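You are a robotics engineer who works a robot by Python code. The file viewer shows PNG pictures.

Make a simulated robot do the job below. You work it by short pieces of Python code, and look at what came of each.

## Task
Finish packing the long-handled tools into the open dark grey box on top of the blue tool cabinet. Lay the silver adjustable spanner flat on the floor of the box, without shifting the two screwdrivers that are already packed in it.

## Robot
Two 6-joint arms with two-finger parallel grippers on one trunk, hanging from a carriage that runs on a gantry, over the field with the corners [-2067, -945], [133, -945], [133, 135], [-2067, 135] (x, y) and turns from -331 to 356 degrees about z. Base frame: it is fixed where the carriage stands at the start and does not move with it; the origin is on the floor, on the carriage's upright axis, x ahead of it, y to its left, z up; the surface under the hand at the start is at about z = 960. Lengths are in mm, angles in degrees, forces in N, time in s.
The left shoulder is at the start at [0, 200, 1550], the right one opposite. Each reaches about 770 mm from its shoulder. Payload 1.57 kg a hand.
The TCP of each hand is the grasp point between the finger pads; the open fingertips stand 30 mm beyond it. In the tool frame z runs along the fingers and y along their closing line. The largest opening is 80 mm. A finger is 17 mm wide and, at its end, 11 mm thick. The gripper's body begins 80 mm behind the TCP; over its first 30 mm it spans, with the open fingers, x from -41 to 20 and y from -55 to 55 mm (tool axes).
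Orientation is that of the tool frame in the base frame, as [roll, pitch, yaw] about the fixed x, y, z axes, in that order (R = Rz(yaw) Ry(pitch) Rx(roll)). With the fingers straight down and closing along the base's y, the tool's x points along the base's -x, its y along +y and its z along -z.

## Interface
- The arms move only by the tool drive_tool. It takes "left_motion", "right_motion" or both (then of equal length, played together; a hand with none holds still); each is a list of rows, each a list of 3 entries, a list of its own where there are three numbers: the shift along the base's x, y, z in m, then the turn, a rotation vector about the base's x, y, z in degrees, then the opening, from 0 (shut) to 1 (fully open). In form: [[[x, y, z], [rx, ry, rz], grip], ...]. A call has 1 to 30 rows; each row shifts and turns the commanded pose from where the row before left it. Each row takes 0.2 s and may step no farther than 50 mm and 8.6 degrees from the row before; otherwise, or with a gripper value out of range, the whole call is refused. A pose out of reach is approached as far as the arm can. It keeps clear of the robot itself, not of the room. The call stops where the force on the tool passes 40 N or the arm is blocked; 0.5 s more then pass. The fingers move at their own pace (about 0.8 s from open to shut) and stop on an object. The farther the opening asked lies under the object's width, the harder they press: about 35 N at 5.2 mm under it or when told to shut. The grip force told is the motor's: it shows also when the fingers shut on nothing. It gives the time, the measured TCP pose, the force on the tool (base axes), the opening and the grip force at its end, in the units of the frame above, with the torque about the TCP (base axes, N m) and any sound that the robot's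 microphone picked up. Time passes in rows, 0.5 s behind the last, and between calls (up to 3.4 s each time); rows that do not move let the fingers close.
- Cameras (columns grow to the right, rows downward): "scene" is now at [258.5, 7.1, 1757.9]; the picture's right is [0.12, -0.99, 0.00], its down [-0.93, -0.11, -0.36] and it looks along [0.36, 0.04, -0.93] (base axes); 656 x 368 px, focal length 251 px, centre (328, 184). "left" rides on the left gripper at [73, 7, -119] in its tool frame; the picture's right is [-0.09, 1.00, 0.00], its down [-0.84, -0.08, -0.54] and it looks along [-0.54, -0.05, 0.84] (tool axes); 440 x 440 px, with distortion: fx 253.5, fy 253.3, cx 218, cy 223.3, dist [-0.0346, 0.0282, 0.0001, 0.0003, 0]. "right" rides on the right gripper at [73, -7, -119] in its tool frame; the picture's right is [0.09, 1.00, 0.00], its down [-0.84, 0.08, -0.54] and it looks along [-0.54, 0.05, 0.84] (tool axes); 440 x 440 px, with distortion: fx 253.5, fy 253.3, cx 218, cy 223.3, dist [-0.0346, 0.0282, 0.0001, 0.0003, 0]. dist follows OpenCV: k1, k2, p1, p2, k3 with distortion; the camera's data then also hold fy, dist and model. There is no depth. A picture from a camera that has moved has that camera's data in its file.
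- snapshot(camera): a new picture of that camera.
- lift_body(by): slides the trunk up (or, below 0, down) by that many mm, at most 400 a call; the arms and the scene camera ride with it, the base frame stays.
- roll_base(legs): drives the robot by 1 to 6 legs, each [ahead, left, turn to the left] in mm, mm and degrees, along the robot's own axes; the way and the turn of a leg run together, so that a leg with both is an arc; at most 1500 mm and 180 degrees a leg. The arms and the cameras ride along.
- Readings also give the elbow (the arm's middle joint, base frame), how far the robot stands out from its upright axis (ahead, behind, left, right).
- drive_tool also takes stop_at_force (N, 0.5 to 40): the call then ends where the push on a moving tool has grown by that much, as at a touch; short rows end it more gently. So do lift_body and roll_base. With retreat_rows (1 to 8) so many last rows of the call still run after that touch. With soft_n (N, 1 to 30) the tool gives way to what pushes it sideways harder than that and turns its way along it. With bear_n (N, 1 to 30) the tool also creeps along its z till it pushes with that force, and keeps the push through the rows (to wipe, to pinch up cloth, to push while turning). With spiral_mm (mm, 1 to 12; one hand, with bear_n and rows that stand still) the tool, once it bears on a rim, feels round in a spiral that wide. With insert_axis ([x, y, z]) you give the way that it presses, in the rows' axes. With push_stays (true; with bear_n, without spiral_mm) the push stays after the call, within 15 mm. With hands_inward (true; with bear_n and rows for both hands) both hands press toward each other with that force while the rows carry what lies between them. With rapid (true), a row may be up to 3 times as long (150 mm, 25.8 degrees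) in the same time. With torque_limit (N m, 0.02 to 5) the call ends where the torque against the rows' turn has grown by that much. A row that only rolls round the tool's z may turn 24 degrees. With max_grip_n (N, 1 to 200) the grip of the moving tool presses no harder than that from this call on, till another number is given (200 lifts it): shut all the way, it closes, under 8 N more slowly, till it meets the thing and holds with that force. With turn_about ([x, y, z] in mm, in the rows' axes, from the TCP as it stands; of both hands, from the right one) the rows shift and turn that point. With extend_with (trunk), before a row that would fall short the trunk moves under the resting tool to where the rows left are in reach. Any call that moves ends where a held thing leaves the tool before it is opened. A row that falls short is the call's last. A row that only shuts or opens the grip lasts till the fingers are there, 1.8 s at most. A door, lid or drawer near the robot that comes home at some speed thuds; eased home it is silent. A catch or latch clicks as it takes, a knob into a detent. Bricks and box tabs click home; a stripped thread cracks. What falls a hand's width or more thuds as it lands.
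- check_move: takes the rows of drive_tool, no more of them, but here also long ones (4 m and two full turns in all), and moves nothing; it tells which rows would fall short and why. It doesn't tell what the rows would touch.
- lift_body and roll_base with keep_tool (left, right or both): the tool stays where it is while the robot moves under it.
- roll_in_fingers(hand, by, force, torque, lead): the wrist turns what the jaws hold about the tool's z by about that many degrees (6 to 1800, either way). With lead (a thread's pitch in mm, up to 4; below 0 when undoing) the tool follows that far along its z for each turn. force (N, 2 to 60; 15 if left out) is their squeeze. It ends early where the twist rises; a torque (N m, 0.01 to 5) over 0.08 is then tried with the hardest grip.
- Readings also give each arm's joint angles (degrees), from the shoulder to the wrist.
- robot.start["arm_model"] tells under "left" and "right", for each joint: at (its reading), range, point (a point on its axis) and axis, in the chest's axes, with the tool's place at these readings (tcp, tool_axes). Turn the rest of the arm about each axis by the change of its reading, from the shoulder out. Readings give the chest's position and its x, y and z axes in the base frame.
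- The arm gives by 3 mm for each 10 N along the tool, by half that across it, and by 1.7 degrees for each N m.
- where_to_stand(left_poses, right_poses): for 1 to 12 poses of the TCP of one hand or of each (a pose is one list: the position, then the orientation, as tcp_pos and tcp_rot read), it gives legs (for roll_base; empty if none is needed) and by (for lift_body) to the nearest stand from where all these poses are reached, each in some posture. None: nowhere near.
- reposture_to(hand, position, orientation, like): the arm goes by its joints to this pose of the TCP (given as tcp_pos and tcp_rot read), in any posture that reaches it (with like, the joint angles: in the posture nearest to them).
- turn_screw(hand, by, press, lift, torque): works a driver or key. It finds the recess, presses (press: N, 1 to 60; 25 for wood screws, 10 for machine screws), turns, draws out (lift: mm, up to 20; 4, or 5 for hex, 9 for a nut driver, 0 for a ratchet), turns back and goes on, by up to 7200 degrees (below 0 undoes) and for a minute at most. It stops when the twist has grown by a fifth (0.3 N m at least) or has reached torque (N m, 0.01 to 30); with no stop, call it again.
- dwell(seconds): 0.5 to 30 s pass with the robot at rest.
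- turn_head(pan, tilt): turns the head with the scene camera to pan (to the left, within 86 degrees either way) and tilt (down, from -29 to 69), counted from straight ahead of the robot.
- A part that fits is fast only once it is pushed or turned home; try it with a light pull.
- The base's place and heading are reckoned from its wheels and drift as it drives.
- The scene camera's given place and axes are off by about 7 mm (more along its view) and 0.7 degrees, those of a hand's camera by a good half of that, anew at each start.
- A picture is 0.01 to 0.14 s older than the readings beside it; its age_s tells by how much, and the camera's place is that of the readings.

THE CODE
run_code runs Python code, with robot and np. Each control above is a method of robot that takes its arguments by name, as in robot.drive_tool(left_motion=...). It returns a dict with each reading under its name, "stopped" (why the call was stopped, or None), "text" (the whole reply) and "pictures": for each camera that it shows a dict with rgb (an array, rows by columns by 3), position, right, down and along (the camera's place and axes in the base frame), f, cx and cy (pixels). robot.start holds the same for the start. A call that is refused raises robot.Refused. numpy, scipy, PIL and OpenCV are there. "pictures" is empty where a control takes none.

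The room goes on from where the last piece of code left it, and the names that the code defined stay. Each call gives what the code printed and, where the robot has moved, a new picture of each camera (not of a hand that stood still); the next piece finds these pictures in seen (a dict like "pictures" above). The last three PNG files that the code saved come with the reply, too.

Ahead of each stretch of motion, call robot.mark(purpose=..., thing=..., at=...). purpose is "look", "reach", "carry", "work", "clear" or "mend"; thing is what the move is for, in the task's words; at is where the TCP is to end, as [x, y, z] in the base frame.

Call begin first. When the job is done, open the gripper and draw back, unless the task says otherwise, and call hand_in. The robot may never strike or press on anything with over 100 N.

Request:
begin()

```text
The code runs in /workdir/runs/start0.
time_s: 0.0
left_tcp_pos: [519.2, 199.2, 1173.4]
left_tcp_rot: [-180.0, 57.3, -180.0]
left_force: [-0.6, 0.5, -0.3]
left_moment: [-0.01, 0.0, 0.02]
left_width: 79.9
left_grasp_force: 0.1
left_joint angles: [0.0, 11.9, 0.0, 94.4, 0.0, -49.0, 0.0]
left_elbow: [94.2, 201.3, 1258.9]
right_tcp_pos: [518.1, -199.2, 1201.3]
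right_tcp_rot: [179.9, 57.4, -180.0]
right_force: [0.0, -0.5, -0.7]
right_moment: [0.03, -0.01, 0.0]
right_width: 80.1
right_grasp_force: 0.0
right_joint angles: [0.0, 12.9, 0.0, 99.6, 0.0, -55.0, 0.0]
right_elbow: [100.0, -198.3, 1261.4]
trunk travel left (down, up): [-550.0, 86.0]
robot x, y, heading: [-2.7, 5.7, 0.3]
stands out: [550.0, 94.0, 263.0, 263.0]
chest position: [-0.1, -0.2, 1550.0]
chest axes: [[1.0, 0.0, 0.0], [0.0, 1.0, 0.0], [0.0, 0.0, 1.0]]
head pan, tilt: [6.9, 68.8]
at 0 s; pictures: scene, right, left
```

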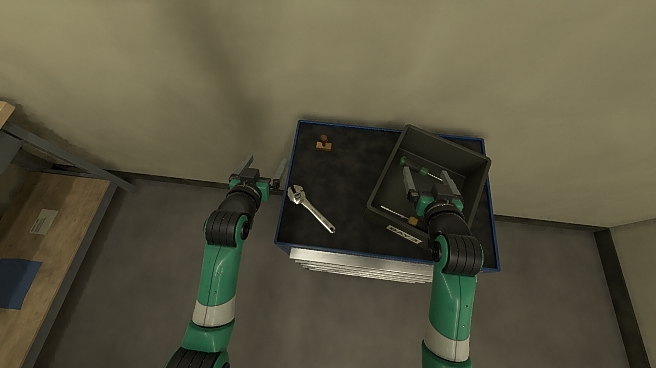

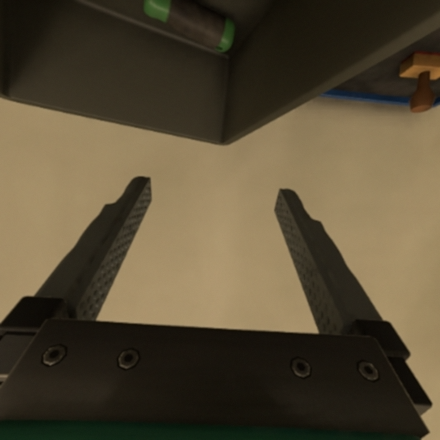

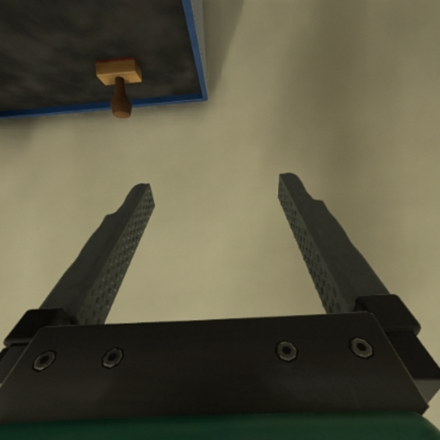

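```python
from PIL import Image
import cv2
S=robot.start
print(S.keys())
for k,p in S['pictures'].items():
    print(k,{a:b for a,b in p.items() if a!='rgb'})
print(S['arm_model'])
im=Image.fromarray(S['pictures']['scene']['rgb'])
im.crop((260,100,520,300)).resize((1300,1000),Image.BICUBIC).save('a.png')
```

```text
dict_keys(['stopped', 'text', 'time_s', 'left_tcp_pos', 'left_tcp_rot', 'left_force', 'left_moment', 'left_width', 'left_grasp_force', 'left_joint angles', 'left_elbow', 'right_tcp_pos', 'right_tcp_rot', 'right_force', 'right_moment', 'right_width', 'right_grasp_force', 'right_joint angles', 'right_elbow', 'trunk travel left (down, up)', 'robot x, y, heading', 'stands out', 'chest position', 'chest axes', 'head pan, tilt', 'pictures', 'arm_model'])
scene {'position': array([ 258.5,    7.1, 1757.9]), 'right': array([ 0.1205, -0.9927,  0.    ]), 'down': array([-0.9252, -0.1123, -0.3624]), 'along': array([ 0.3597,  0.0437, -0.932 ]), 'f': 251.0, 'cx': 328.0, 'cy': 184.0, 'age_s': 0.02}
right {'position': array([ 378.9, -207. , 1202.7]), 'right': array([-0.0487,  0.9958, -0.078 ]), 'down': array([-0.0072,  0.0777,  0.997 ]), 'along': array([0.9988, 0.0492, 0.0034]), 'f': 253.5, 'cx': 218.0, 'cy': 223.3, 'fy': 253.3, 'dist': array([-0.0346,  0.0282,  0.0001,  0.0003,  0.    ]), 'model': 'radial', 'age_s': 0.036}
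left {'position': array([ 380.3,  204.7, 1177.2]), 'right': array([0.0499, 0.9958, 0.076 ]), 'down': array([-0.0038, -0.0759,  0.9971]), 'along': array([ 9.988e-01, -5.010e-02,  1.000e-04]), 'f': 253.5, 'cx': 218.0, 'cy': 223.3, 'fy': 253.3, 'dist': array([-0.0346,  0.0282,  0.0001,  0.0003,  0.    ]), 'model': 'radial', 'age_s': 0.031}
{'left': {'at': [0.01, 11.9, 0.0, 94.41, 0.01, -49.02, -0.01], 'range': [[-107.0, 107.0], [-66.0, 124.0], [0.0, 0.0], [2.0, 147.0], [-164.0, 164.0], [-55.0, 115.0], [-172.0, 172.0]], 'point': [[0.0, 199.6, 95.2], [0.0, 199.6, 0.0], [18.7, 199.6, -88.9], [95.2, 199.6, -289.5], [176.8, 199.6, -300.4], [330.2, 199.6, -255.5], [389.1, 199.6, -293.3]], 'axis': [[0.0, 0.0, 1.0], [0.0001, -1.0, 0.0], [0.0, 0.0, 0.0], [0.0001, -1.0, 0.0], [-0.9597, -0.0001, -0.2809], [0.0001, -1.0, 0.0001], [-0.8415, 0.0, 0.5403]], 'slides': [False, False, False, False, False, False, False], 'tcp': [519.5, 199.6, -377.1], 'tool_axes': [[-0.5403, 0.0001, -0.8415], [0.0001, 1.0, 0.0001], [0.8415, 0.0, -0.5403]]}, 'right': {'at': [0.0, 12.85, 0.0, 99.64, -0.01, -55.0, 0.01], 'range': [[-107.0, 107.0], [-66.0, 124.0], [0.0, 0.0], [2.0, 147.0], [-164.0, 164.0], [-55.0, 115.0], [-172.0, 172.0]], 'point': [[0.0, -199.6, 95.2], [0.0, -199.6, 0.0], [20.2, -199.6, -88.6], [100.0, -199.6, -287.9], [182.3, -199.6, -289.9], [330.0, -199.6, -228.8], [389.0, -199.6, -266.4]], 'axis': [[0.0, 0.0, -1.0], [0.0, -1.0, 0.0], [0.0, 0.0, 0.0], [0.0, -1.0, 0.0], [0.9239, 0.0, 0.3826], [-0.0001, -1.0, 0.0002], [0.8433, -0.0001, -0.5374]], 'slides': [False, False, False, False, False, False, False], 'tcp': [519.7, -199.6, -349.7], 'tool_axes': [[-0.5374, 0.0001, -0.8433], [0.0002, 1.0, 0.0], [0.8433, -0.0001, -0.5374]]}}
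at 0 s; pictures: a.png
```

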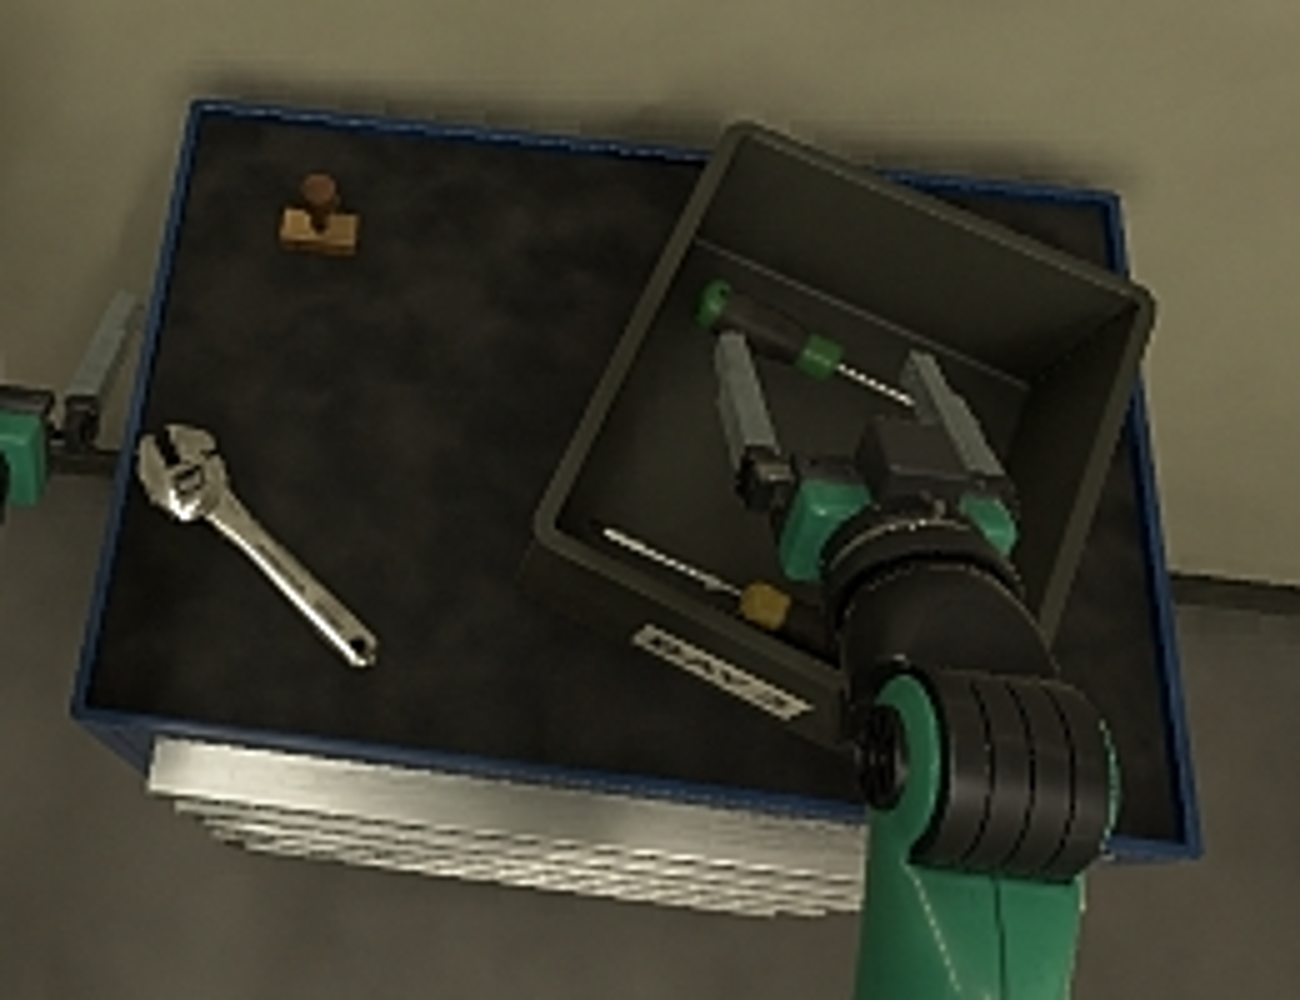

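```python
def ray(p,u,v):
    if 'dist' in p:
        K=np.array([[p['f'],0,p['cx']],[0,p['fy'],p['cy']],[0,0,1]])
        x,y=cv2.undistortPoints(np.array([[[u,v]]],float),K,np.array(p['dist']))[0,0]
    else:
        x,y=(u-p['cx'])/p['f'],(v-p['cy'])/p['f']
    d=x*np.array(p['right'])+y*np.array(p['down'])+np.array(p['along'])
    return np.array(p['position'],float),d/np.linalg.norm(d)
def onz(p,u,v,z):
    o,d=ray(p,u,v); return o+d*(z-o[2])/d[2]
def proj(p,P):
    q=np.array(P,float)-p['position']; x,y,z=q@p['right'],q@p['down'],q@p['along']
    x/=z;y/=z
    if 'dist' in p:
        k1,k2,p1,p2,k3=p['dist'];r=x*x+y*y;s=1+k1*r+k2*r*r
        x,y=x*s+2*p1*x*y+p2*(r+2*x*x),y*s+p1*(r+2*y*y)+2*p2*x*y
    return np.array([p['cx']+p['f']*x,p['cy']+p.get('fy',p['f'])*y])
def tri(*obs):
    A=np.zeros((3,3));b=np.zeros(3);rs=[]
    for p,u,v in obs:
        o,d=ray(p,u,v);M=np.eye(3)-np.outer(d,d);A+=M;b+=M@o;rs.append((o,M))
    X=np.linalg.solve(A,b)
    return X.round(1),[round(np.linalg.norm(M@(X-o)),1) for o,M in rs]
np.set_printoptions(precision=1,suppress=True)
P0=S['pictures'];sc=P0['scene']
c=lambda x,y:(260+(x+.5)/5-.5,100+(y+.5)/5-.5)
for n,xy in dict(cabFL=(195,103),cabFR=(1115,197),cabNL=(73,712),cabNR=(1199,857),head=(180,470),jaw=(160,430),neck=(222,510),end=(368,660),hole=(360,648)).items():
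    print(n,onz(sc,*c(*xy),965))
print('cab corner',tri((sc,*c(195,103)),(P0['left'],207,99)))
print('stamp top',tri((sc,*c(320,185)),(P0['left'],121,112)))
print('box corner FL?',tri((sc,*c(740,122)),(P0['right'],224,144)))
print('box corner FR?',tri((sc,*c(1155,292)),(P0['right'],0,96)))
print('box floor FL?',tri((sc,*c(690,238)),(P0['right'],228,57)))
print('green end',tri((sc,*c(712,303)),(P0['right'],227,35)))
print('green collar',tri((sc,*c(820,357)),(P0['right'],157,7)))
for z in (1080,1100,1120):
  print(z,[onz(sc,*c(*xy),z) for xy in [(740,122),(1155,292),(535,530)]])
Image.fromarray(P0['right']['rgb']).resize((1100,1100),Image.BICUBIC).save('b.png')
```

```text
cabFL [806.8 185.1 965. ]
cabFR [ 807.  -493.7  965. ]
cabNL [352.2 187.1 965. ]
cabNR [ 349.4 -497.5  965. ]
head [517.3 147.6 965. ]
jaw [543.9 165.8 965. ]
neck [493.1 115.4 965. ]
end [406.5   8.6 965. ]
hole [413.4  14.4 965. ]
cab corner (array([804. , 182.6, 967.6]), [np.float64(1.9), np.float64(1.9)])
stamp top (array([ 709.5,   74.1, 1021.5]), [np.float64(4.0), np.float64(4.0)])
box corner FL? (array([ 750.7, -188. , 1086.4]), [np.float64(1.1), np.float64(1.1)])
box corner FR? (array([ 658.7, -434.6, 1086.6]), [np.float64(0.6), np.float64(0.6)])
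box floor FL? (array([ 738.1, -190.6,  963.7]), [np.float64(3.4), np.float64(3.4)])
green end (array([ 676.8, -199.3,  980.3]), [np.float64(0.1), np.float64(0.1)])
green collar (array([ 643. , -273. ,  984.4]), [np.float64(1.7), np.float64(1.7)])
1080 [array([ 754.9, -188.8, 1080. ]), array([ 662.9, -438.3, 1080. ]), array([ 468.7,  -76.4, 1080. ])]
1100 [array([ 740.3, -183. , 1100. ]), array([ 651. , -425.2, 1100. ]), array([ 462.5,  -73.9, 1100. ])]
1120 [array([ 725.6, -177.2, 1120. ]), array([ 639. , -412.1, 1120. ]), array([ 456.3,  -71.5, 1120. ])]
at 0 s; pictures: b.png
```

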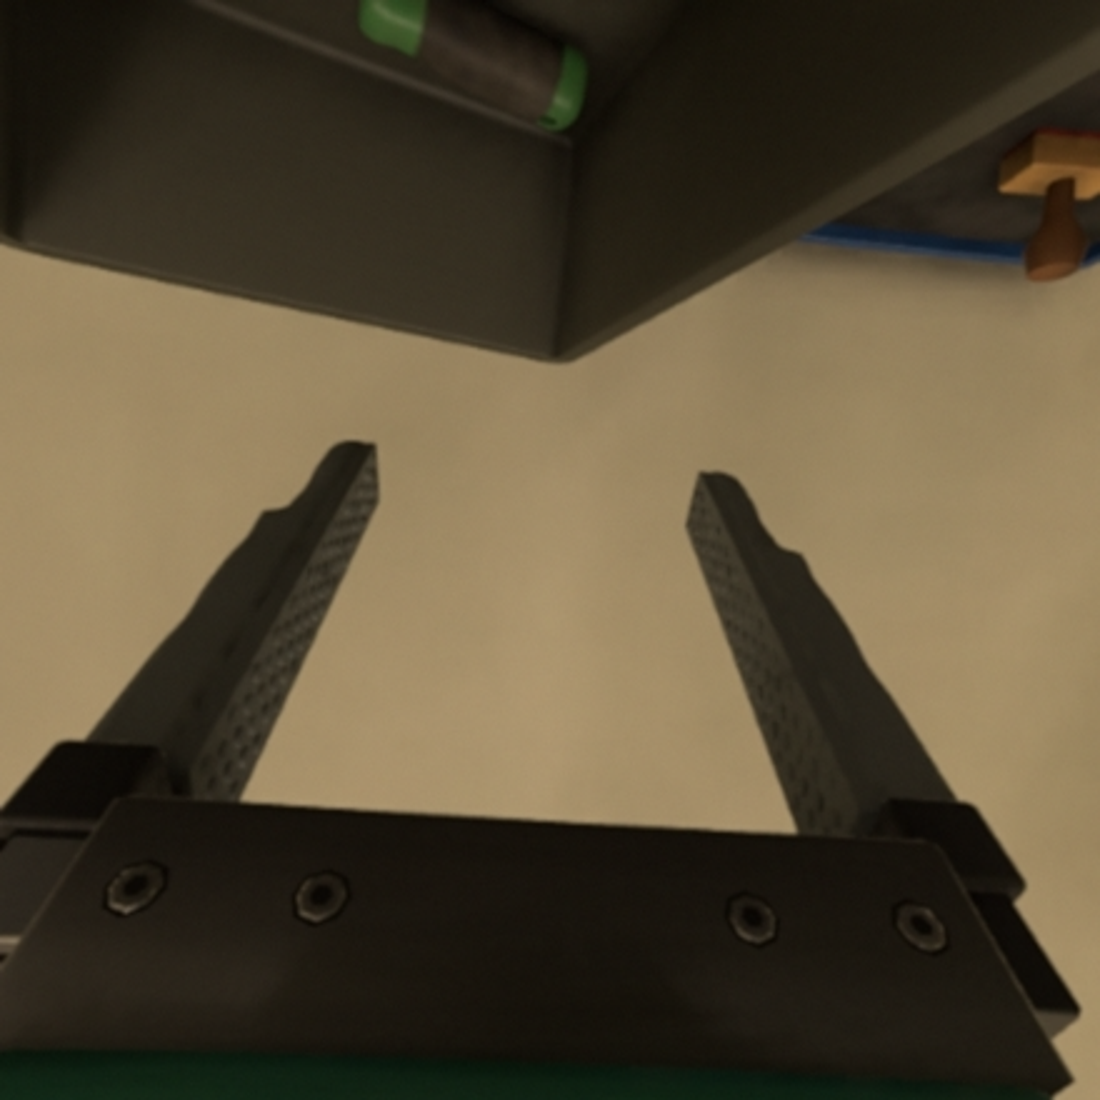

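```python
from scipy.spatial.transform import Rotation as Ro
from scipy.optimize import least_squares
AM=S['arm_model']
def fk(h,q,pts=False):
    m=AM[h];R=np.eye(3);t=np.zeros(3);P=[]
    for i in range(7):
        a=np.array(m['axis'][i]);p=np.array(m['point'][i]);P.append(R@p+t)
        if i==2: continue
        r=Ro.from_rotvec(a/np.linalg.norm(a)*np.radians(q[i]-m['at'][i])).as_matrix()
        t=t+R@(p-r@p);R=R@r
    out=(R@np.array(m['tcp'])+t,R@np.array(m['tool_axes']).T)
    return out+(P,) if pts else out
idx=[0,1,3,4,5,6]
def ik(h,pos,Rm,stand,q0):
    x,y,hd,z=stand;B=Ro.from_euler('z',hd,degrees=True).as_matrix()
    pc=B.T@(np.array(pos)-[x,y,z]);Rc=B.T@Rm
    def f(v):
        q=np.zeros(7);q[idx]=v;p,R=fk(h,q)
        return np.r_[p-pc,200*Ro.from_matrix(R@Rc.T).as_rotvec()]
    r=least_squares(f,np.array(q0,float)[idx],method='lm');q=np.zeros(7);q[idx]=r.x
    rg=np.array(AM[h]['range'])[idx]
    return q,np.linalg.norm(r.fun),np.minimum(r.x-rg[:,0],rg[:,1]-r.x).min()
def toolR(az,lean):
    d=np.array([np.cos(np.radians(az)),np.sin(np.radians(az)),0]);l=np.radians(lean);u=np.array([0,0,1.])
    z=-u*np.cos(l)+d*np.sin(l);x=d*np.cos(l)+u*np.sin(l)
    return np.c_[x,np.cross(z,x),z]
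rpy=lambda R:Ro.from_matrix(R).as_euler('xyz',degrees=True)
def poses(lean): return [([478,98,1090],toolR(50,lean)),([478,98,992],toolR(50,lean)),([478,98,1150],toolR(50,lean)),([568,-240,1150],toolR(69,lean)),([568,-240,995],toolR(69,lean))]
for lean in (0,10,20):
    L=[list(map(float,p))+list(map(float,rpy(R))) for p,R in poses(lean)]
    for h in ('left','right'):
        r=robot.where_to_stand(**{h+'_poses':L}); print(lean,h,r['text'] if r else r)
for st in [(130,-143,-30,1550),(130,-170,-30,1500),(130,-150,-40,1520),(130,-200,0,1450)]:
    print(st)
    for p,R in poses(22):
        print('  ',*ik('left',p,R,st,[0,20,70,150,80,0,0][:2]+[0,70,150,80,0]))
print('floor pts',[onz(sc,*uv,0) for uv in [(595,232),(640,368),(480,222),(135,182)]],onz(sc,112,181,850))
```

```text
0 left legs: None
by: None
0 right legs: None
by: None
10 left legs: None
by: None
10 right legs: None
by: None
20 left legs: None
by: None
20 right legs: None
by: None
(130, -143, -30, 1550)
   [ 31.  -13.4   0.  123.9 163.5  95.4  45.2] 1.5025489919038053e-13 0.4791989052040151
   [ 31.  -13.6   0.  100.2 162.8  72.5  52.1] 2.786442419328625e-13 1.2213955493596984
   [ 31.   -9.1   0.  135.6 162.4 110.7  40.4] 2.408012412715603e-13 1.5731908478121
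   [-18.5  42.1   0.   58.6 159.3 110.  112. ] 4.464682754530185e-13 4.695730185415442
   [-18.1  46.1   0.   14.4 159.8  66.7 125.4] 26.77620431416506 4.199116204630656
(130, -170, -30, 1500)
   [ 39.   -9.6   0.  133.4 165.2 106.3  34.7] 2.1234494495057204e-13 -1.1572559873964678
   [ 38.9 -14.    0.  112.7 165.6  82.   41. ] 2.3110054024487174e-13 -1.621298026399728
   [ 39.   -1.9   0.  143.2 162.9 123.1  29.4] 3.1194654349656706e-13 -8.111411170292001
   [-16.2  39.5   0.   75.9 156.2 122.9 103.5] 3.3228819288037944e-13 -7.8553255606840935
   [-16.2  41.8   0.   33.3 160.1  85.2 118.7] 4.675012930554208e-13 3.8745039626594178
(130, -150, -40, 1520)
   [ 50.4 -16.9   0.  134.2 166.   99.7  35. ] 1.605207197769052e-13 -1.9998626118316736
   [ 50.4 -19.2   0.  111.9 165.8  75.8  41. ] 1.4797599974068221e-13 -1.7601144149284096
   [ 50.4 -10.4   0.  145.3 164.5 116.8  30.3] 4.4800681319296945e-13 -1.8147280929370737
   [ -9.   34.5   0.   80.6 156.6 123.5 106.4] 1.4779205474166624e-13 -8.515191233422215
   [ -9.   36.7   0.   38.2 160.6  85.9 121.3] 3.791808702288078e-13 3.3591714439604914
(130, -200, 0, 1450)
   [  6.6  13.1   0.  120.  163.4 115.7  33.9] 2.4663816707796597e-13 -0.7229843529622855
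   [  6.6   5.7   0.  104.2 165.1  93.4  40.4] 1.7731545046512652e-13 -1.0535545749807795
   [  6.6  21.1   0.  126.  160.6 129.1  28.8] 3.3568788300883846e-13 -14.105188616291173
   [-38.   61.1   0.   43.3 157.7 109.6 100.4] 1.9785923279760983e-13 5.406141355332139
   [-37.7  57.7   0.   14.4 158.8  75.1 112. ] 21.180953724864175 5.152039646753508
floor pts [array([  804.4, -1807.8,    -0. ]), array([   10.8, -1860.8,     0. ]), array([  779.7, -1016.2,     0. ]), array([ 777.7, 1535.7,    0. ])] [519.9 887.3 850. ]
at 0 s; pictures: scene
```

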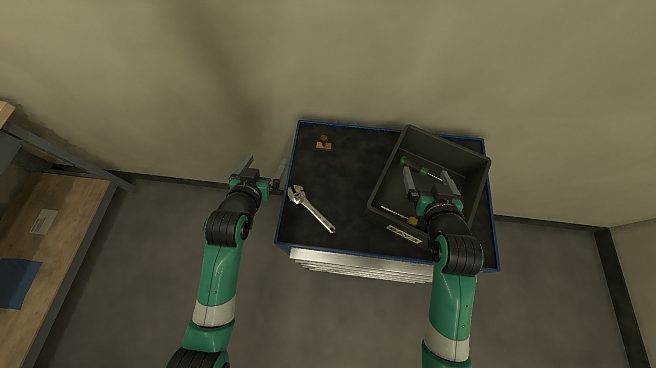

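```python
from scipy.optimize import minimize
import time
# fast analytic IK (spherical wrist approx)
def geom(h):
    m=AM[h];p,R,P=fk(h,np.zeros(7),True);return p,R,P
for h in('left','right'):
    p,R,P=geom(h);print(h,p,R.round(2),np.array(P))
```

```text
left [   0.1  199.6 -763. ] [[-1.  0.  0.]
 [ 0.  1. -0.]
 [-0. -0. -1.]] [[   0.   199.6   95.2]
 [   0.   199.6    0. ]
 [  -0.   199.6  -90.8]
 [  33.5  199.6 -302.9]
 [   0.1  199.6 -378.2]
 [   0.1  199.6 -538. ]
 [   0.1  199.6 -608. ]]
right [   0.1 -199.6 -763. ] [[-1. -0.  0.]
 [-0.  1.  0.]
 [-0.  0. -1.]] [[   0.  -199.6   95.2]
 [   0.  -199.6    0. ]
 [  -0.  -199.6  -90.9]
 [  33.5 -199.6 -302.9]
 [   0.1 -199.6 -378.2]
 [   0.1 -199.6 -538. ]
 [   0.1 -199.6 -608. ]]
at 0 s; pictures: none, as the robot has not moved
```

```python
L1=np.hypot(33.5,302.9);o1=np.degrees(np.arctan2(33.5,302.9));L2=np.hypot(33.5,235.1);o2=np.degrees(np.arctan2(33.5,235.1))
LO=np.array([-107,-66,2,-164,-55,-172]);HI=np.array([107,124,147,164,115,172])
def aik(h,pos,Rm,X,Y,H,Z,flip=True):
    # vectorised over stands; returns j1,j2,j4,|j5|,j6, reach
    s=199.6 if h=='left' else -199.6;hr=np.radians(H)
    W=np.array(pos)-225*Rm[:,2]
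    dx=W[0]-(X-s*np.sin(hr));dy=W[1]-(Y+s*np.cos(hr));dz=Z-W[2]
    psi=np.arctan2(dy,dx);r=np.hypot(dx,dy);D=np.hypot(r,dz)
    g=np.degrees(np.arctan2(r,dz))
    a1=np.degrees(np.arccos(np.clip((L1**2+D**2-L2**2)/(2*L1*D),-1,1)));a2=np.degrees(np.arccos(np.clip((L2**2+D**2-L1**2)/(2*L2*D),-1,1)))
    j2=g-a1-o1;fa=g+a2+o2;j4=fa-j2;f=np.radians(fa)
    t=Rm[:,2];tf=t[0]*np.cos(psi)+t[1]*np.sin(psi);tl=-t[0]*np.sin(psi)+t[1]*np.cos(psi)
    al=tf*np.sin(f)-t[2]*np.cos(f);up=tf*np.cos(f)+t[2]*np.sin(f)
    j6=np.degrees(np.arccos(al));j5=np.degrees(np.arctan2(tl,up))
    if not flip: j6=-j6;j5=np.degrees(np.arctan2(-tl,-up))
    j1=(np.degrees(psi)-H+180)%360-180
    return j1,j2,j4,j5,j6,D
def marg(j):
    j1,j2,j4,j5,j6,D=j
    return np.min([107-abs(j1),j2+30,147-j4,(164-abs(j5))*2,115-j6,j6+55,(542-D)/4],axis=0)
X,Y,H,Z=np.meshgrid([40,80,110,130],np.arange(-600,131,15),np.arange(-75,76,5),np.arange(1450,1631,15),indexing='ij')
for h in('left','right'):
  for lean in(-25,-20,18,20,22,25,28):
    J=[aik(h,p,R,X,Y,H,Z) for p,R in poses(lean)]
    same=np.all([np.sign(j[3])==np.sign(J[0][3]) for j in J],axis=0)
    M=np.where(same,np.min([marg(j) for j in J],axis=0),-99);i=np.unravel_index(M.argmax(),M.shape)
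    M2=np.min([marg(j) for j in J[3:]],axis=0);k=np.unravel_index((M2-abs(H)*.08).argmax(),M.shape)
    print(h,lean,'single',M[i].round(1),X[i],Y[i],H[i],Z[i],'| place only',M2[k].round(1),X[k],Y[k],H[k],Z[k])
```

```text
left -25 single -9.6 130 45 -70 1630 | place only 8.3 130 -45 -65 1570
left -20 single -8.6 130 60 -75 1630 | place only 8.5 130 -75 -70 1600
left 18 single -2.9 110 -45 -60 1540 | place only 5.8 130 -405 -20 1585
left 20 single -3.0 130 -75 -55 1555 | place only 7.7 130 -480 -15 1570
left 22 single -2.9 130 -165 -30 1525 | place only 10.4 130 -495 -25 1585
left 25 single -2.5 40 -120 -60 1525 | place only 15.3 130 -435 -55 1615
left 28 single -2.1 40 -210 -40 1495 | place only 17.6 130 -480 -55 1600
right -25 single -10.5 80 120 70 1630 | place only 8.2 130 90 65 1585
right -20 single -11.6 80 120 75 1630 | place only 7.9 130 105 65 1585
right 18 single -6.8 40 120 65 1525 | place only 5.8 130 -30 20 1585
right 20 single -4.3 80 120 60 1540 | place only 7.2 130 -105 10 1555
right 22 single -3.3 80 120 55 1540 | place only 10.5 130 -135 25 1585
right 25 single -2.9 40 105 50 1510 | place only 15.4 130 -210 55 1615
right 28 single -2.0 40 105 35 1480 | place only 17.3 130 -240 55 1600
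at 0 s; pictures: none, as the robot has not moved
```

```python
PS=[([478,98,1100],toolR(50,20)),([478,98,993],toolR(50,20)),([490,98,1143],toolR(69,20)),([568,-240,1143],toolR(69,20)),([568,-240,996],toolR(69,20))]
for hd in(-15,-20,-25):
  for y1,y2 in[(-60,-400),(-60,-450)]:
    print(hd,y1,y2)
    for k,(p,R) in enumerate(PS):
        q,e,m=ik('left',p,R,(125,y1 if k<3 else y2,hd,1550),[0,10,0,80,155,80,50]);print('   ',q,round(e,1),round(m,1))
st=(125,-60,-20,1550)
q1,_,_=ik('left',*PS[0],st,[0,10,0,80,155,80,50]);q0=np.array(S['left_joint angles'])
B=Ro.from_euler('z',st[2],degrees=True).as_matrix();o=np.array([st[0],st[1],st[3]])
for s in np.linspace(0,1,11):
    p,R=fk('left',q0+(q1-q0)*s);p=B@p+o;R=B@R
    print(round(s,1),p,'tips',p+R@[0,50,30],p+R@[0,-50,30],'cam',p+R@[90,7,-119])
for n,xy,z in [('ytip',(598,527),968),('ycollar',(765,605),980),('gshaft',(910,403),972),('floorFR',(1030,388),964),('floorFL',(692,238),964)]: print(n,onz(sc,*c(*xy),z))
```

```text
-15 -60 -400
    [ -5.4   1.2   0.  112.4 160.4 105.7  63.8] 0.0 3.6
    [ -5.4   0.3   0.   87.3 161.   81.2  72.3] 0.0 3.0
    [ -5.5  10.5   0.  111.5 156.8 119.7  77.5] 0.0 -4.7
    [ -1.1  23.5   0.   91.5 158.5 111.7  76.5] 0.0 3.3
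    [ -1.1  24.3   0.   54.1 159.6  77.4  89.4] 0.0 4.4
-15 -60 -450
    [ -5.4   1.2   0.  112.4 160.4 105.7  63.8] 0.0 3.6
    [ -5.4   0.3   0.   87.3 161.   81.2  72.3] 0.0 3.0
    [ -5.5  10.5   0.  111.5 156.8 119.7  77.5] 0.0 -4.7
    [  6.5  21.5   0.   94.7 159.1 110.4  69.2] 0.0 4.6
    [  6.5  21.4   0.   58.8 159.9  76.6  81.6] 0.0 4.1
-20 -60 -400
    [ -0.6  -2.    0.  116.  160.4 106.2  63.8] 0.0 3.6
    [ -0.6  -3.    0.   91.1 161.   81.6  72.4] 0.0 3.0
    [ -0.7   7.5   0.  115.6 156.6 120.8  77.1] 0.0 -5.8
    [  4.   20.3   0.   96.7 158.2 113.6  75.6] 0.0 1.4
    [  4.   19.8   0.   61.5 159.8  80.   88.3] 0.0 4.2
-20 -60 -450
    [ -0.6  -2.    0.  116.  160.4 106.2  63.8] 0.0 3.6
    [ -0.6  -3.    0.   91.1 161.   81.6  72.4] 0.0 3.0
    [ -0.7   7.5   0.  115.6 156.6 120.8  77.1] 0.0 -5.8
    [ 11.9  18.4   0.   99.6 158.9 112.   68.1] 0.0 3.0
    [ 11.9  17.3   0.   65.4 160.1  78.7  80.4] 0.0 3.9
-25 -60 -400
    [  4.5  -5.2   0.  119.4 160.4 106.4  63.6] 0.0 3.6
    [  4.5  -6.3   0.   94.5 161.   81.7  72.2] 0.0 3.0
    [  4.5   4.4   0.  119.6 156.3 121.6  76.6] 0.0 -6.6
    [  9.3  17.2   0.  101.5 157.9 115.1  74.6] 0.0 -0.1
    [  9.3  15.7   0.   67.8 159.9  82.   87.2] 0.0 4.1
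-25 -60 -450
    [  4.5  -5.2   0.  119.4 160.4 106.4  63.6] 0.0 3.6
    [  4.5  -6.3   0.   94.5 161.   81.7  72.2] 0.0 3.0
    [  4.5   4.4   0.  119.6 156.3 121.6  76.6] 0.0 -6.6
    [ 17.6  15.5   0.  104.2 158.8 113.3  66.8] 0.0 1.7
    [ 17.6  13.5   0.   71.  160.3  80.2  79. ] 0.0 3.7
0.0 [ 681.4  -50.2 1172.9] tips [ 722.3  -11.8 1156.7] [ 688.1 -105.8 1156.7] cam [ 544.     7.3 1161.4]
0.1 [ 686.   -89.  1236.5] tips [ 729.5  -60.2 1210.3] [ 693.1 -145.9 1246.9] cam [ 552.6  -46.2 1184.7]
0.2 [ 684.6  -91.8 1306.2] tips [ 730.   -75.6 1273.3] [ 691.4 -137.6 1341.6] cam [ 556.   -83.8 1230.7]
0.3 [ 681.1  -59.5 1363.5] tips [ 727.6  -57.  1328.4] [ 687.8  -83.6 1416.2] cam [ 557.   -95.3 1288.5]
0.4 [ 677.2   -2.2 1393. ] tips [ 724.4  -12.3 1360.2] [ 684.2    0.9 1450.8] cam [ 558.4  -78.  1343.6]
0.5 [ 671.6   63.6 1386.3] tips [ 719.5   44.3 1359. ] [ 678.4   92.8 1436.3] cam [ 561.2  -36.9 1381.6]
0.6 [ 660.6  120.  1344.6] tips [ 709.4   96.  1323.7] [ 665.5  168.5 1376.6] cam [ 564.4   16.6 1393.2]
0.7 [ 638.9  153.2 1278.4] tips [ 688.9  128.2 1261.8] [ 638.8  210.7 1288. ] cam [ 564.8   68.5 1376.7]
0.8 [ 602.   157.  1204.3] tips [ 652.6  133.2 1187.9] [ 593.4  213.6 1193.3] cam [ 558.2  107.  1338.1]
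0.9 [ 547.7  134.8 1140. ] tips [ 597.1  111.8 1119.3] [ 527.9  183.9 1115.7] cam [ 540.9  126.1 1289. ]
1.0 [ 478.   98. 1100.] tips [ 522.9   73.7 1071.8] [ 446.3  138.  1071.8] cam [ 511.6  127.1 1242.6]
ytip [ 510.4 -131.   968. ]
ycollar [ 468.1 -235.6  980. ]
gshaft [ 621.8 -335.5  972. ]
floorFR [ 646.6 -421.2  964. ]
floorFL [ 736.3 -188.6  964. ]
at 0 s; pictures: none, as the robot has not moved
```

```python
robot.mark(purpose='reach',thing='silver adjustable spanner',at=[478,98,993])
r=robot.roll_base(legs=[[124,-24,-15]])
print(r['text'])
P1={k:robot.snapshot(camera=k)['pictures'][k] for k in('scene','left','right')}
print({a:b for a,b in P1['scene'].items() if a!='rgb'})
Image.fromarray(P1['scene']['rgb']).crop((220,110,480,330)).resize((1300,1100),Image.BICUBIC).save('a.png')
```

```text
time_s: 1.5
left_tcp_pos: [672.3, 21.4, 1173.1]
left_tcp_rot: [179.9, 57.3, 165.4]
left_force: [-0.1, 0.3, 0.3]
left_moment: [0.02, 0.01, 0.03]
left_width: 79.9
left_grasp_force: 0.1
left_joint angles: [0.0, 11.9, 0.0, 94.4, 0.0, -49.0, 0.0]
left_elbow: [263.9, 128.5, 1261.3]
right_tcp_pos: [570.9, -364.2, 1200.5]
right_tcp_rot: [179.9, 57.5, 165.4]
right_force: [0.7, -0.7, -0.3]
right_moment: [0.05, -0.01, -0.02]
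right_width: 80.1
right_grasp_force: 0.0
right_joint angles: [0.0, 12.8, 0.0, 99.6, 0.0, -55.0, 0.0]
right_elbow: [162.0, -258.8, 1261.9]
trunk travel left (down, up): [-550.0, 86.0]
robot x, y, heading: [118.7, -40.3, -14.4]
stands out: [550.0, 94.0, 263.0, 263.0]
chest position: [120.1, -39.4, 1551.0]
chest axes: [[0.9673, -0.2535, 0.0], [0.2535, 0.9673, 0.0], [0.0, 0.0, 1.0]]
head pan, tilt: [6.9, 68.8]
{'position': array([ 371.5,  -98.4, 1757.9]), 'right': array([-0.1, -1. ,  0. ]), 'down': array([-0.9,  0.1, -0.4]), 'along': array([ 0.4, -0. , -0.9]), 'f': 251.0, 'cx': 328.0, 'cy': 184.0, 'age_s': 0.034}
at 1 s; pictures: scene, right, left, a.png
```

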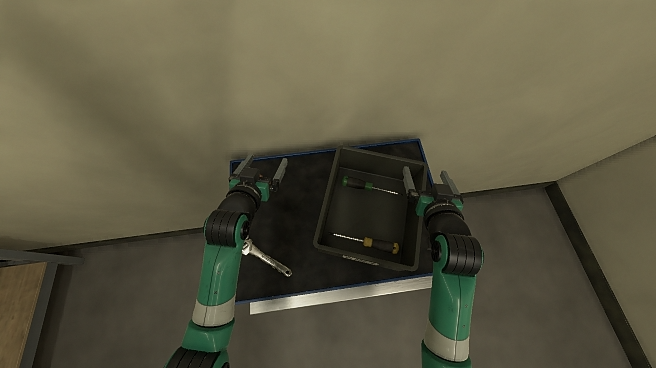

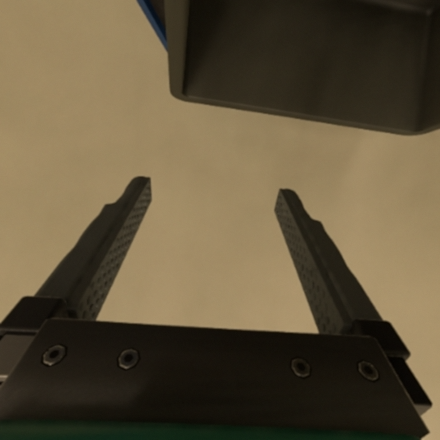

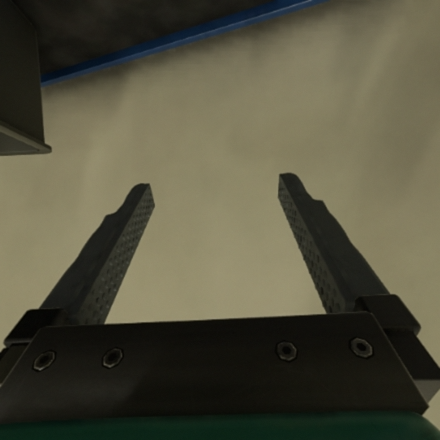

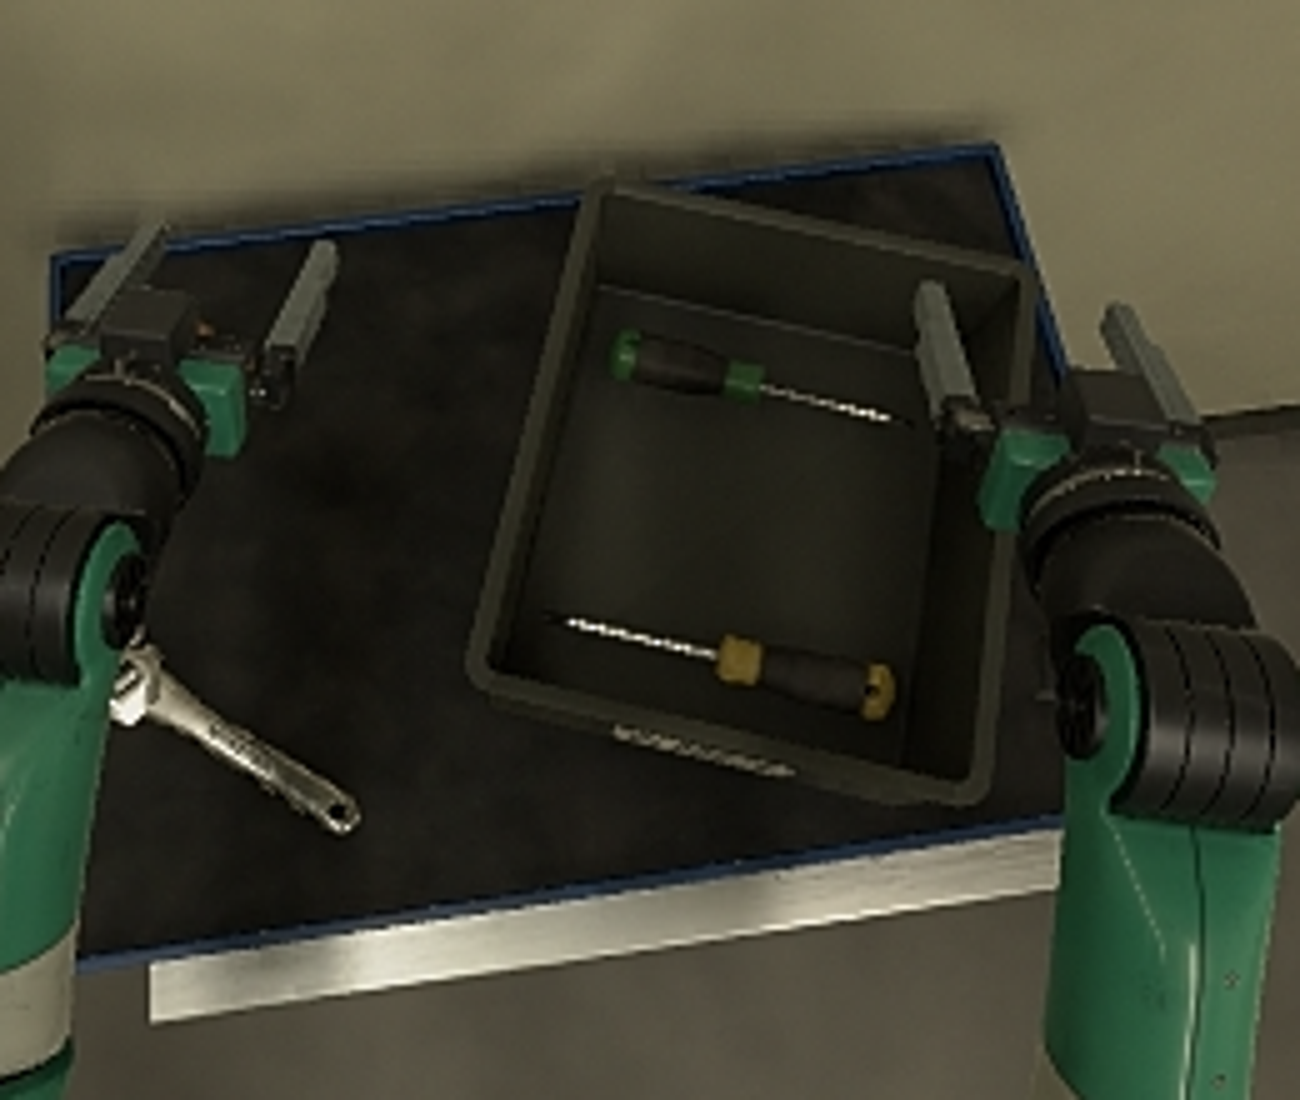

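```python
s1=P1['scene'];c1=lambda x,y:(220+(x+.5)/5-.5,110+(y+.5)/5-.5)
for n,xy,z in [('rim in FL',(603,194),1086),('rim in FR',(1020,281),1086),('rim in NL',(488,670),1086),('rim in NR',(970,782),1086),('floorFL',(596,286),964),('floorNR',(900,762),964),('gend',(612,356),980),('gcollar',(742,382),980),('gtip',(915,423),967),('ytip',(545,617),967),('ycollar',(738,660),980),('yend',(893,692),980),('hole',(340,811),968),('end',(358,824),968),('neck',(170,698),968)]: print(n,onz(s1,*c1(*xy),z))
print('hole',tri((s1,*c1(340,811)),(sc,*c(360,648))))
print('NL',tri((s1,*c1(488,670)),(sc,*c(555,527))))
print('FL',tri((s1,*c1(592,181)),(P1['left'],50,150),(P1['right'],422,135),(P0['right'],224,144)))
Ra=toolR(50,20)
st=(120,-39.4,-14.6,1551)
pre=np.array([476,95,1075.])
q1,e,m=ik('left',pre,Ra,st,[0,10,0,80,155,80,50]);print(q1,e,m,rpy(Ra))
B=Ro.from_euler('z',st[2],degrees=True).as_matrix();o=np.array([st[0],st[1],st[3]])
for s in np.linspace(0,1,11):
    p,R=fk('left',q0+(q1-q0)*s);p=B@p+o;R=B@R
    print(round(s,1),p,'tips',p+R@[0,50,30],p+R@[0,-50,30],'cam',p+R@[90,7,-119])
```

```text
rim in FL [ 740.3 -186.1 1086. ]
rim in FR [ 649.3 -421.4 1086. ]
rim in NL [ 467.5  -82.8 1086. ]
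rim in NR [ 378.7 -319.5 1086. ]
floorFL [ 736. -186.  964.]
floorNR [ 397.  -320.7  964. ]
gend [ 676.2 -187.1  980. ]
gcollar [ 646.2 -269.6  980. ]
gtip [ 606.5 -381.   967. ]
ytip [ 512.2 -119.5  967. ]
ycollar [ 468.  -232.3  980. ]
yend [ 436.6 -321.6  980. ]
hole [414.5  16.9 968. ]
end [405.8   6.9 968. ]
neck [494.  115.2 968. ]
hole (array([413.4,  15.5, 970.7]), [np.float64(1.5), np.float64(1.5)])
NL (array([ 464.6,  -83.6, 1104.2]), [np.float64(0.6), np.float64(0.6)])
FL (array([ 746.5, -184.1, 1088.4]), [np.float64(4.2), np.float64(4.8), np.float64(4.2), np.float64(5.2)])
[-10.1   2.6   0.  104.3 160.4 100.8  69.9] 2.141978165674679e-13 3.613907649344185 [180. -20.  50.]
0.0 [ 673.    22.7 1173.9] tips [ 710.1   64.8 1157.7] [ 684.9  -32.  1157.7] cam [ 530.9   67.  1162.4]
0.1 [ 679.5  -24.7 1230.6] tips [ 720.     7.3 1203.4] [ 691.3  -80.9 1240.9] cam [ 542.     7.4 1182.2]
0.2 [ 678.8  -38.8 1293.5] tips [ 721.6  -20.4 1258.4] [ 689.6  -84.  1328.7] cam [ 546.4  -37.6 1224.2]
0.3 [ 675.8  -19.4 1345.4] tips [ 719.9  -16.3 1307.4] [ 686.1  -43.1 1397.7] cam [ 547.8  -57.6 1278.4]
0.4 [ 673.    24.6 1371.7] tips [ 717.7   13.4 1336. ] [ 683.7   27.9 1428.9] cam [ 549.7  -49.  1330.5]
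0.5 [ 669.5   78.3 1363.9] tips [ 714.8   56.3 1334.4] [ 680.4  107.6 1413.1] cam [ 553.9  -16.3 1366.4]
0.6 [ 660.8  125.2 1322.7] tips [ 707.1   97.5 1300.6] [ 670.1  173.7 1353.6] cam [ 559.5   29.6 1376.4]
0.7 [ 640.9  152.2 1257.2] tips [ 688.8  123.5 1240.6] [ 645.   209.8 1265.5] cam [ 562.4   75.2 1358.2]
0.8 [ 604.2  153.3 1182.9] tips [ 653.5  126.4 1167.3] [ 598.8  210.  1170.6] cam [ 557.5  109.  1317.7]
0.9 [ 548.4  130.8 1117.3] tips [ 597.4  106.2 1097.4] [ 530.3  180.1 1091.9] cam [ 540.3  124.9 1266.3]
1.0 [ 476.   95. 1075.] tips [ 520.9   70.7 1046.8] [ 444.3  135.  1046.8] cam [ 509.6  124.1 1217.6]
at 1 s; pictures: none, as the robot has not moved
```

```python
robot.mark(purpose='reach',thing='silver adjustable spanner',at=[476,95,1075])
r=robot.reposture_to(hand='left',position=pre.tolist(),orientation=[180.,-20.,50.],like=[float(v) for v in q1])
print(r['text'])
P2={k:robot.snapshot(camera=k)['pictures'][k] for k in('scene','left')}
Image.fromarray(P2['left']['rgb']).resize((1320,1320),Image.BICUBIC).save('a.png')
```

```text
time_s: 5.3
left_tcp_pos: [476.2, 94.5, 1074.4]
left_tcp_rot: [179.9, -20.1, 49.9]
left_force: [0.8, 0.0, 0.4]
left_moment: [0.0, 0.0, 0.03]
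left_width: 79.9
left_grasp_force: 0.0
left_joint angles: [-10.0, 2.4, 0.0, 104.6, 160.3, 100.8, 69.8]
left_elbow: [212.5, 133.9, 1250.9]
right_tcp_pos: [571.2, -364.5, 1200.5]
right_tcp_rot: [179.9, 57.5, 165.4]
right_force: [1.1, 0.4, 0.1]
right_moment: [-0.01, 0.03, 0.0]
right_width: 80.1
right_grasp_force: 0.2
right_joint angles: [0.0, 12.9, 0.0, 99.6, 0.0, -55.0, 0.0]
right_elbow: [162.0, -258.8, 1261.9]
trunk travel left (down, up): [-550.0, 86.0]
robot x, y, heading: [119.2, -40.5, -14.4]
stands out: [550.0, 94.0, 273.0, 263.0]
chest position: [120.5, -39.5, 1551.0]
chest axes: [[0.9672, -0.2539, 0.0], [0.2539, 0.9672, 0.0], [0.0, 0.0, 1.0]]
head pan, tilt: [6.9, 68.8]
at 5 s; pictures: scene, left, a.png
```

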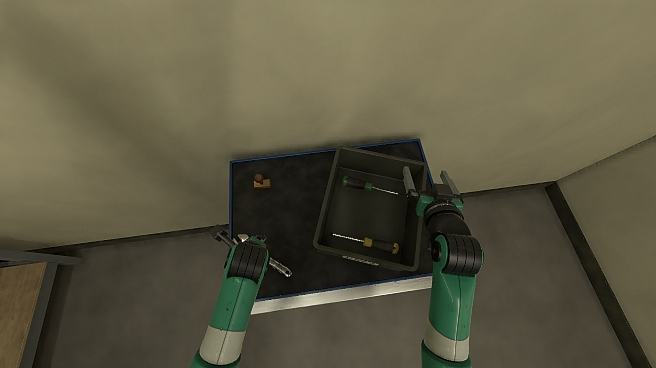

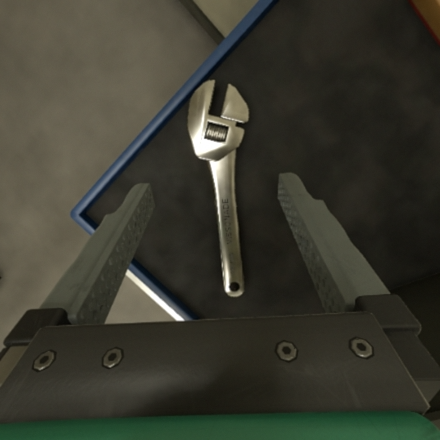

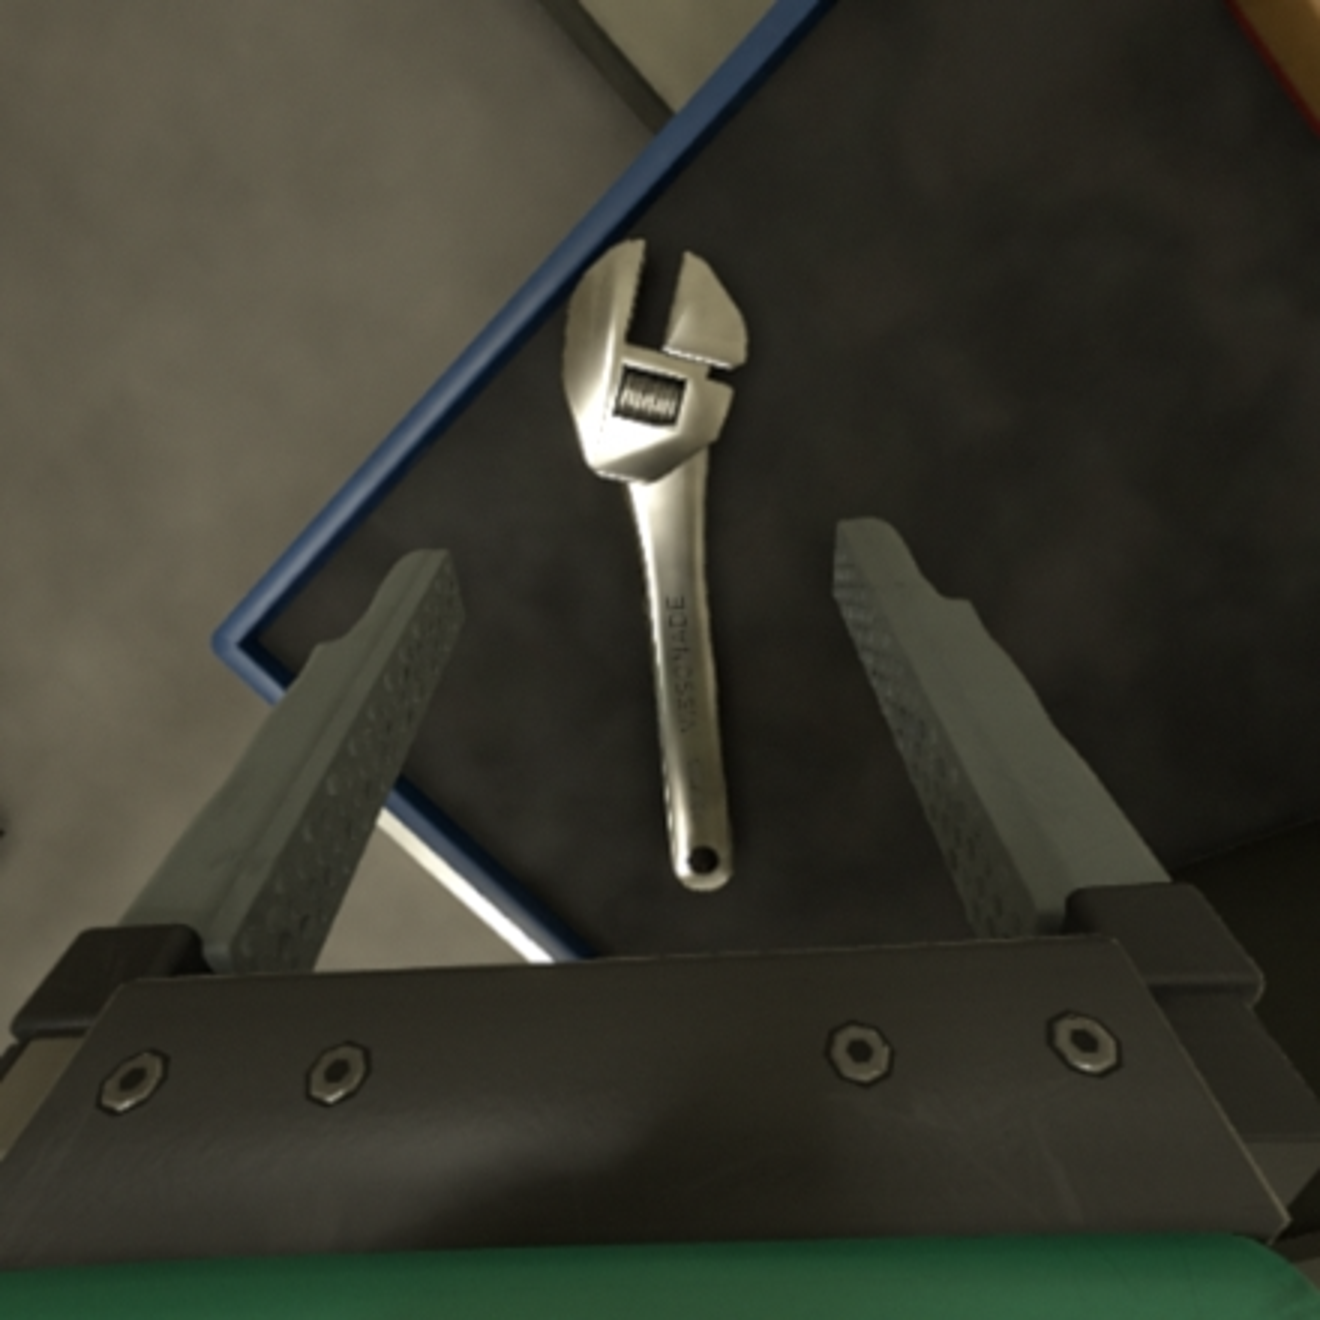

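```python
l2=P2['left'];c3=lambda x,y:((x+.5)/3-.5,(y+.5)/3-.5)
print('hole',tri((s1,*c1(340,811)),(sc,*c(360,648)),(l2,*c3(702,859))))
print('worm',tri((sc,*c(190,482)),(l2,*c3(650,397))))
print('cab NL',tri((sc,*c(75,711)),(l2,*c3(217,643))))
pts=dict(jaw1=(640,240),jaw2=(688,252),headL=(563,350),headR=(747,340),nL=(630,487),nR=(708,480),aL=(643,560),aR=(705,555),bL=(655,680),bR=(718,675),cL=(668,840),cR=(731,836),end=(705,891),hole=(702,859))
W={k:onz(l2,*c3(*v),967) for k,v in pts.items()}
for k in W:print(k,W[k])
A=(W['aL']+W['aR'])/2;C=(W['cL']+W['cR'])/2;d=(A-C)/np.linalg.norm(A-C);print('az',np.degrees(np.arctan2(d[1],d[0])),'len',(W['jaw1']-W['end'])@d,'w',[np.linalg.norm(W[k+'L']-W[k+'R']) for k in 'nabc'])
def poly(L):
    Q=np.array([onz(l2,*c3(*v),967)[:2] for v in L],np.float32);m=cv2.moments(Q);return m['m00'],np.array([m['m10'],m['m01']])/m['m00']
ah,ch=poly([(643,240),(610,247),(572,292),(563,370),(588,465),(610,480),(655,482),(718,437),(733,388),(708,377),(745,362),(742,315),(705,260),(686,253),(664,347),(626,342)])
an,cn=poly([(630,487),(643,560),(655,680),(668,840),(680,882),(705,891),(730,878),(731,836),(718,675),(705,555),(708,448),(655,482)])
for th,tn in[(12,8),(14,7),(10,10)]:
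    g=(ah*th*ch+an*tn*cn)/(ah*th+an*tn);print(g,(g-W['end'][:2])@d[:2])
print('A from end',(A-W['end'])@d,'neck',(W['nL']-W['end'])@d)
Rn=Ro.from_euler('xyz',r['left_tcp_rot'],degrees=True).as_matrix();T=np.array(r['left_tcp_pos'])
for v in([8.5,40,30],[-8.5,40,30],[8.5,-40,30],[-8.5,-40,30]):print(v,(proj(l2,T+Rn@v)+.5)*3-.5)
```

```text
hole (array([414.9,  15.9, 961.7]), [np.float64(1.9), np.float64(1.7), np.float64(1.0)])
worm (array([515. , 141.8, 948.9]), [np.float64(0.4), np.float64(0.4)])
cab NL (array([353.4, 187.7, 963.4]), [np.float64(1.4), np.float64(1.4)])
jaw1 [543.3 172.8 967. ]
jaw2 [550.9 160.4 967. ]
headL [504.9 167.9 967. ]
headR [546.3 130.2 967. ]
nL [490.3 124.8 967. ]
nR [509.2 108.9 967. ]
aL [477.  105.7 967. ]
aR [492.2  92.8 967. ]
bL [451.6  75.  967. ]
bR [467.7  61.5 967. ]
cL [414.1  31.  967. ]
cR [430.9  16.8 967. ]
end [409.6   7.9 967. ]
hole [417.5  17.6 967. ]
az 50.52330918226643 len 212.28616256632594 w [np.float64(24.610403710711303), np.float64(19.942066791598197), np.float64(20.965344211477024), np.float64(22.02779315238828)]
[491.8 110.1] 131.0674166634306
[496.  115.6] 138.01619300584926
[485.5 102. ] 120.91152932871653
A from end 118.1783352572024 neck 141.498222645161
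[8.5, 40, 30] [842.3 529.3]
[-8.5, 40, 30] [839.2 600.6]
[8.5, -40, 30] [469.  560.9]
[-8.5, -40, 30] [485.4 629. ]
at 5 s; pictures: none, as the robot has not moved
```

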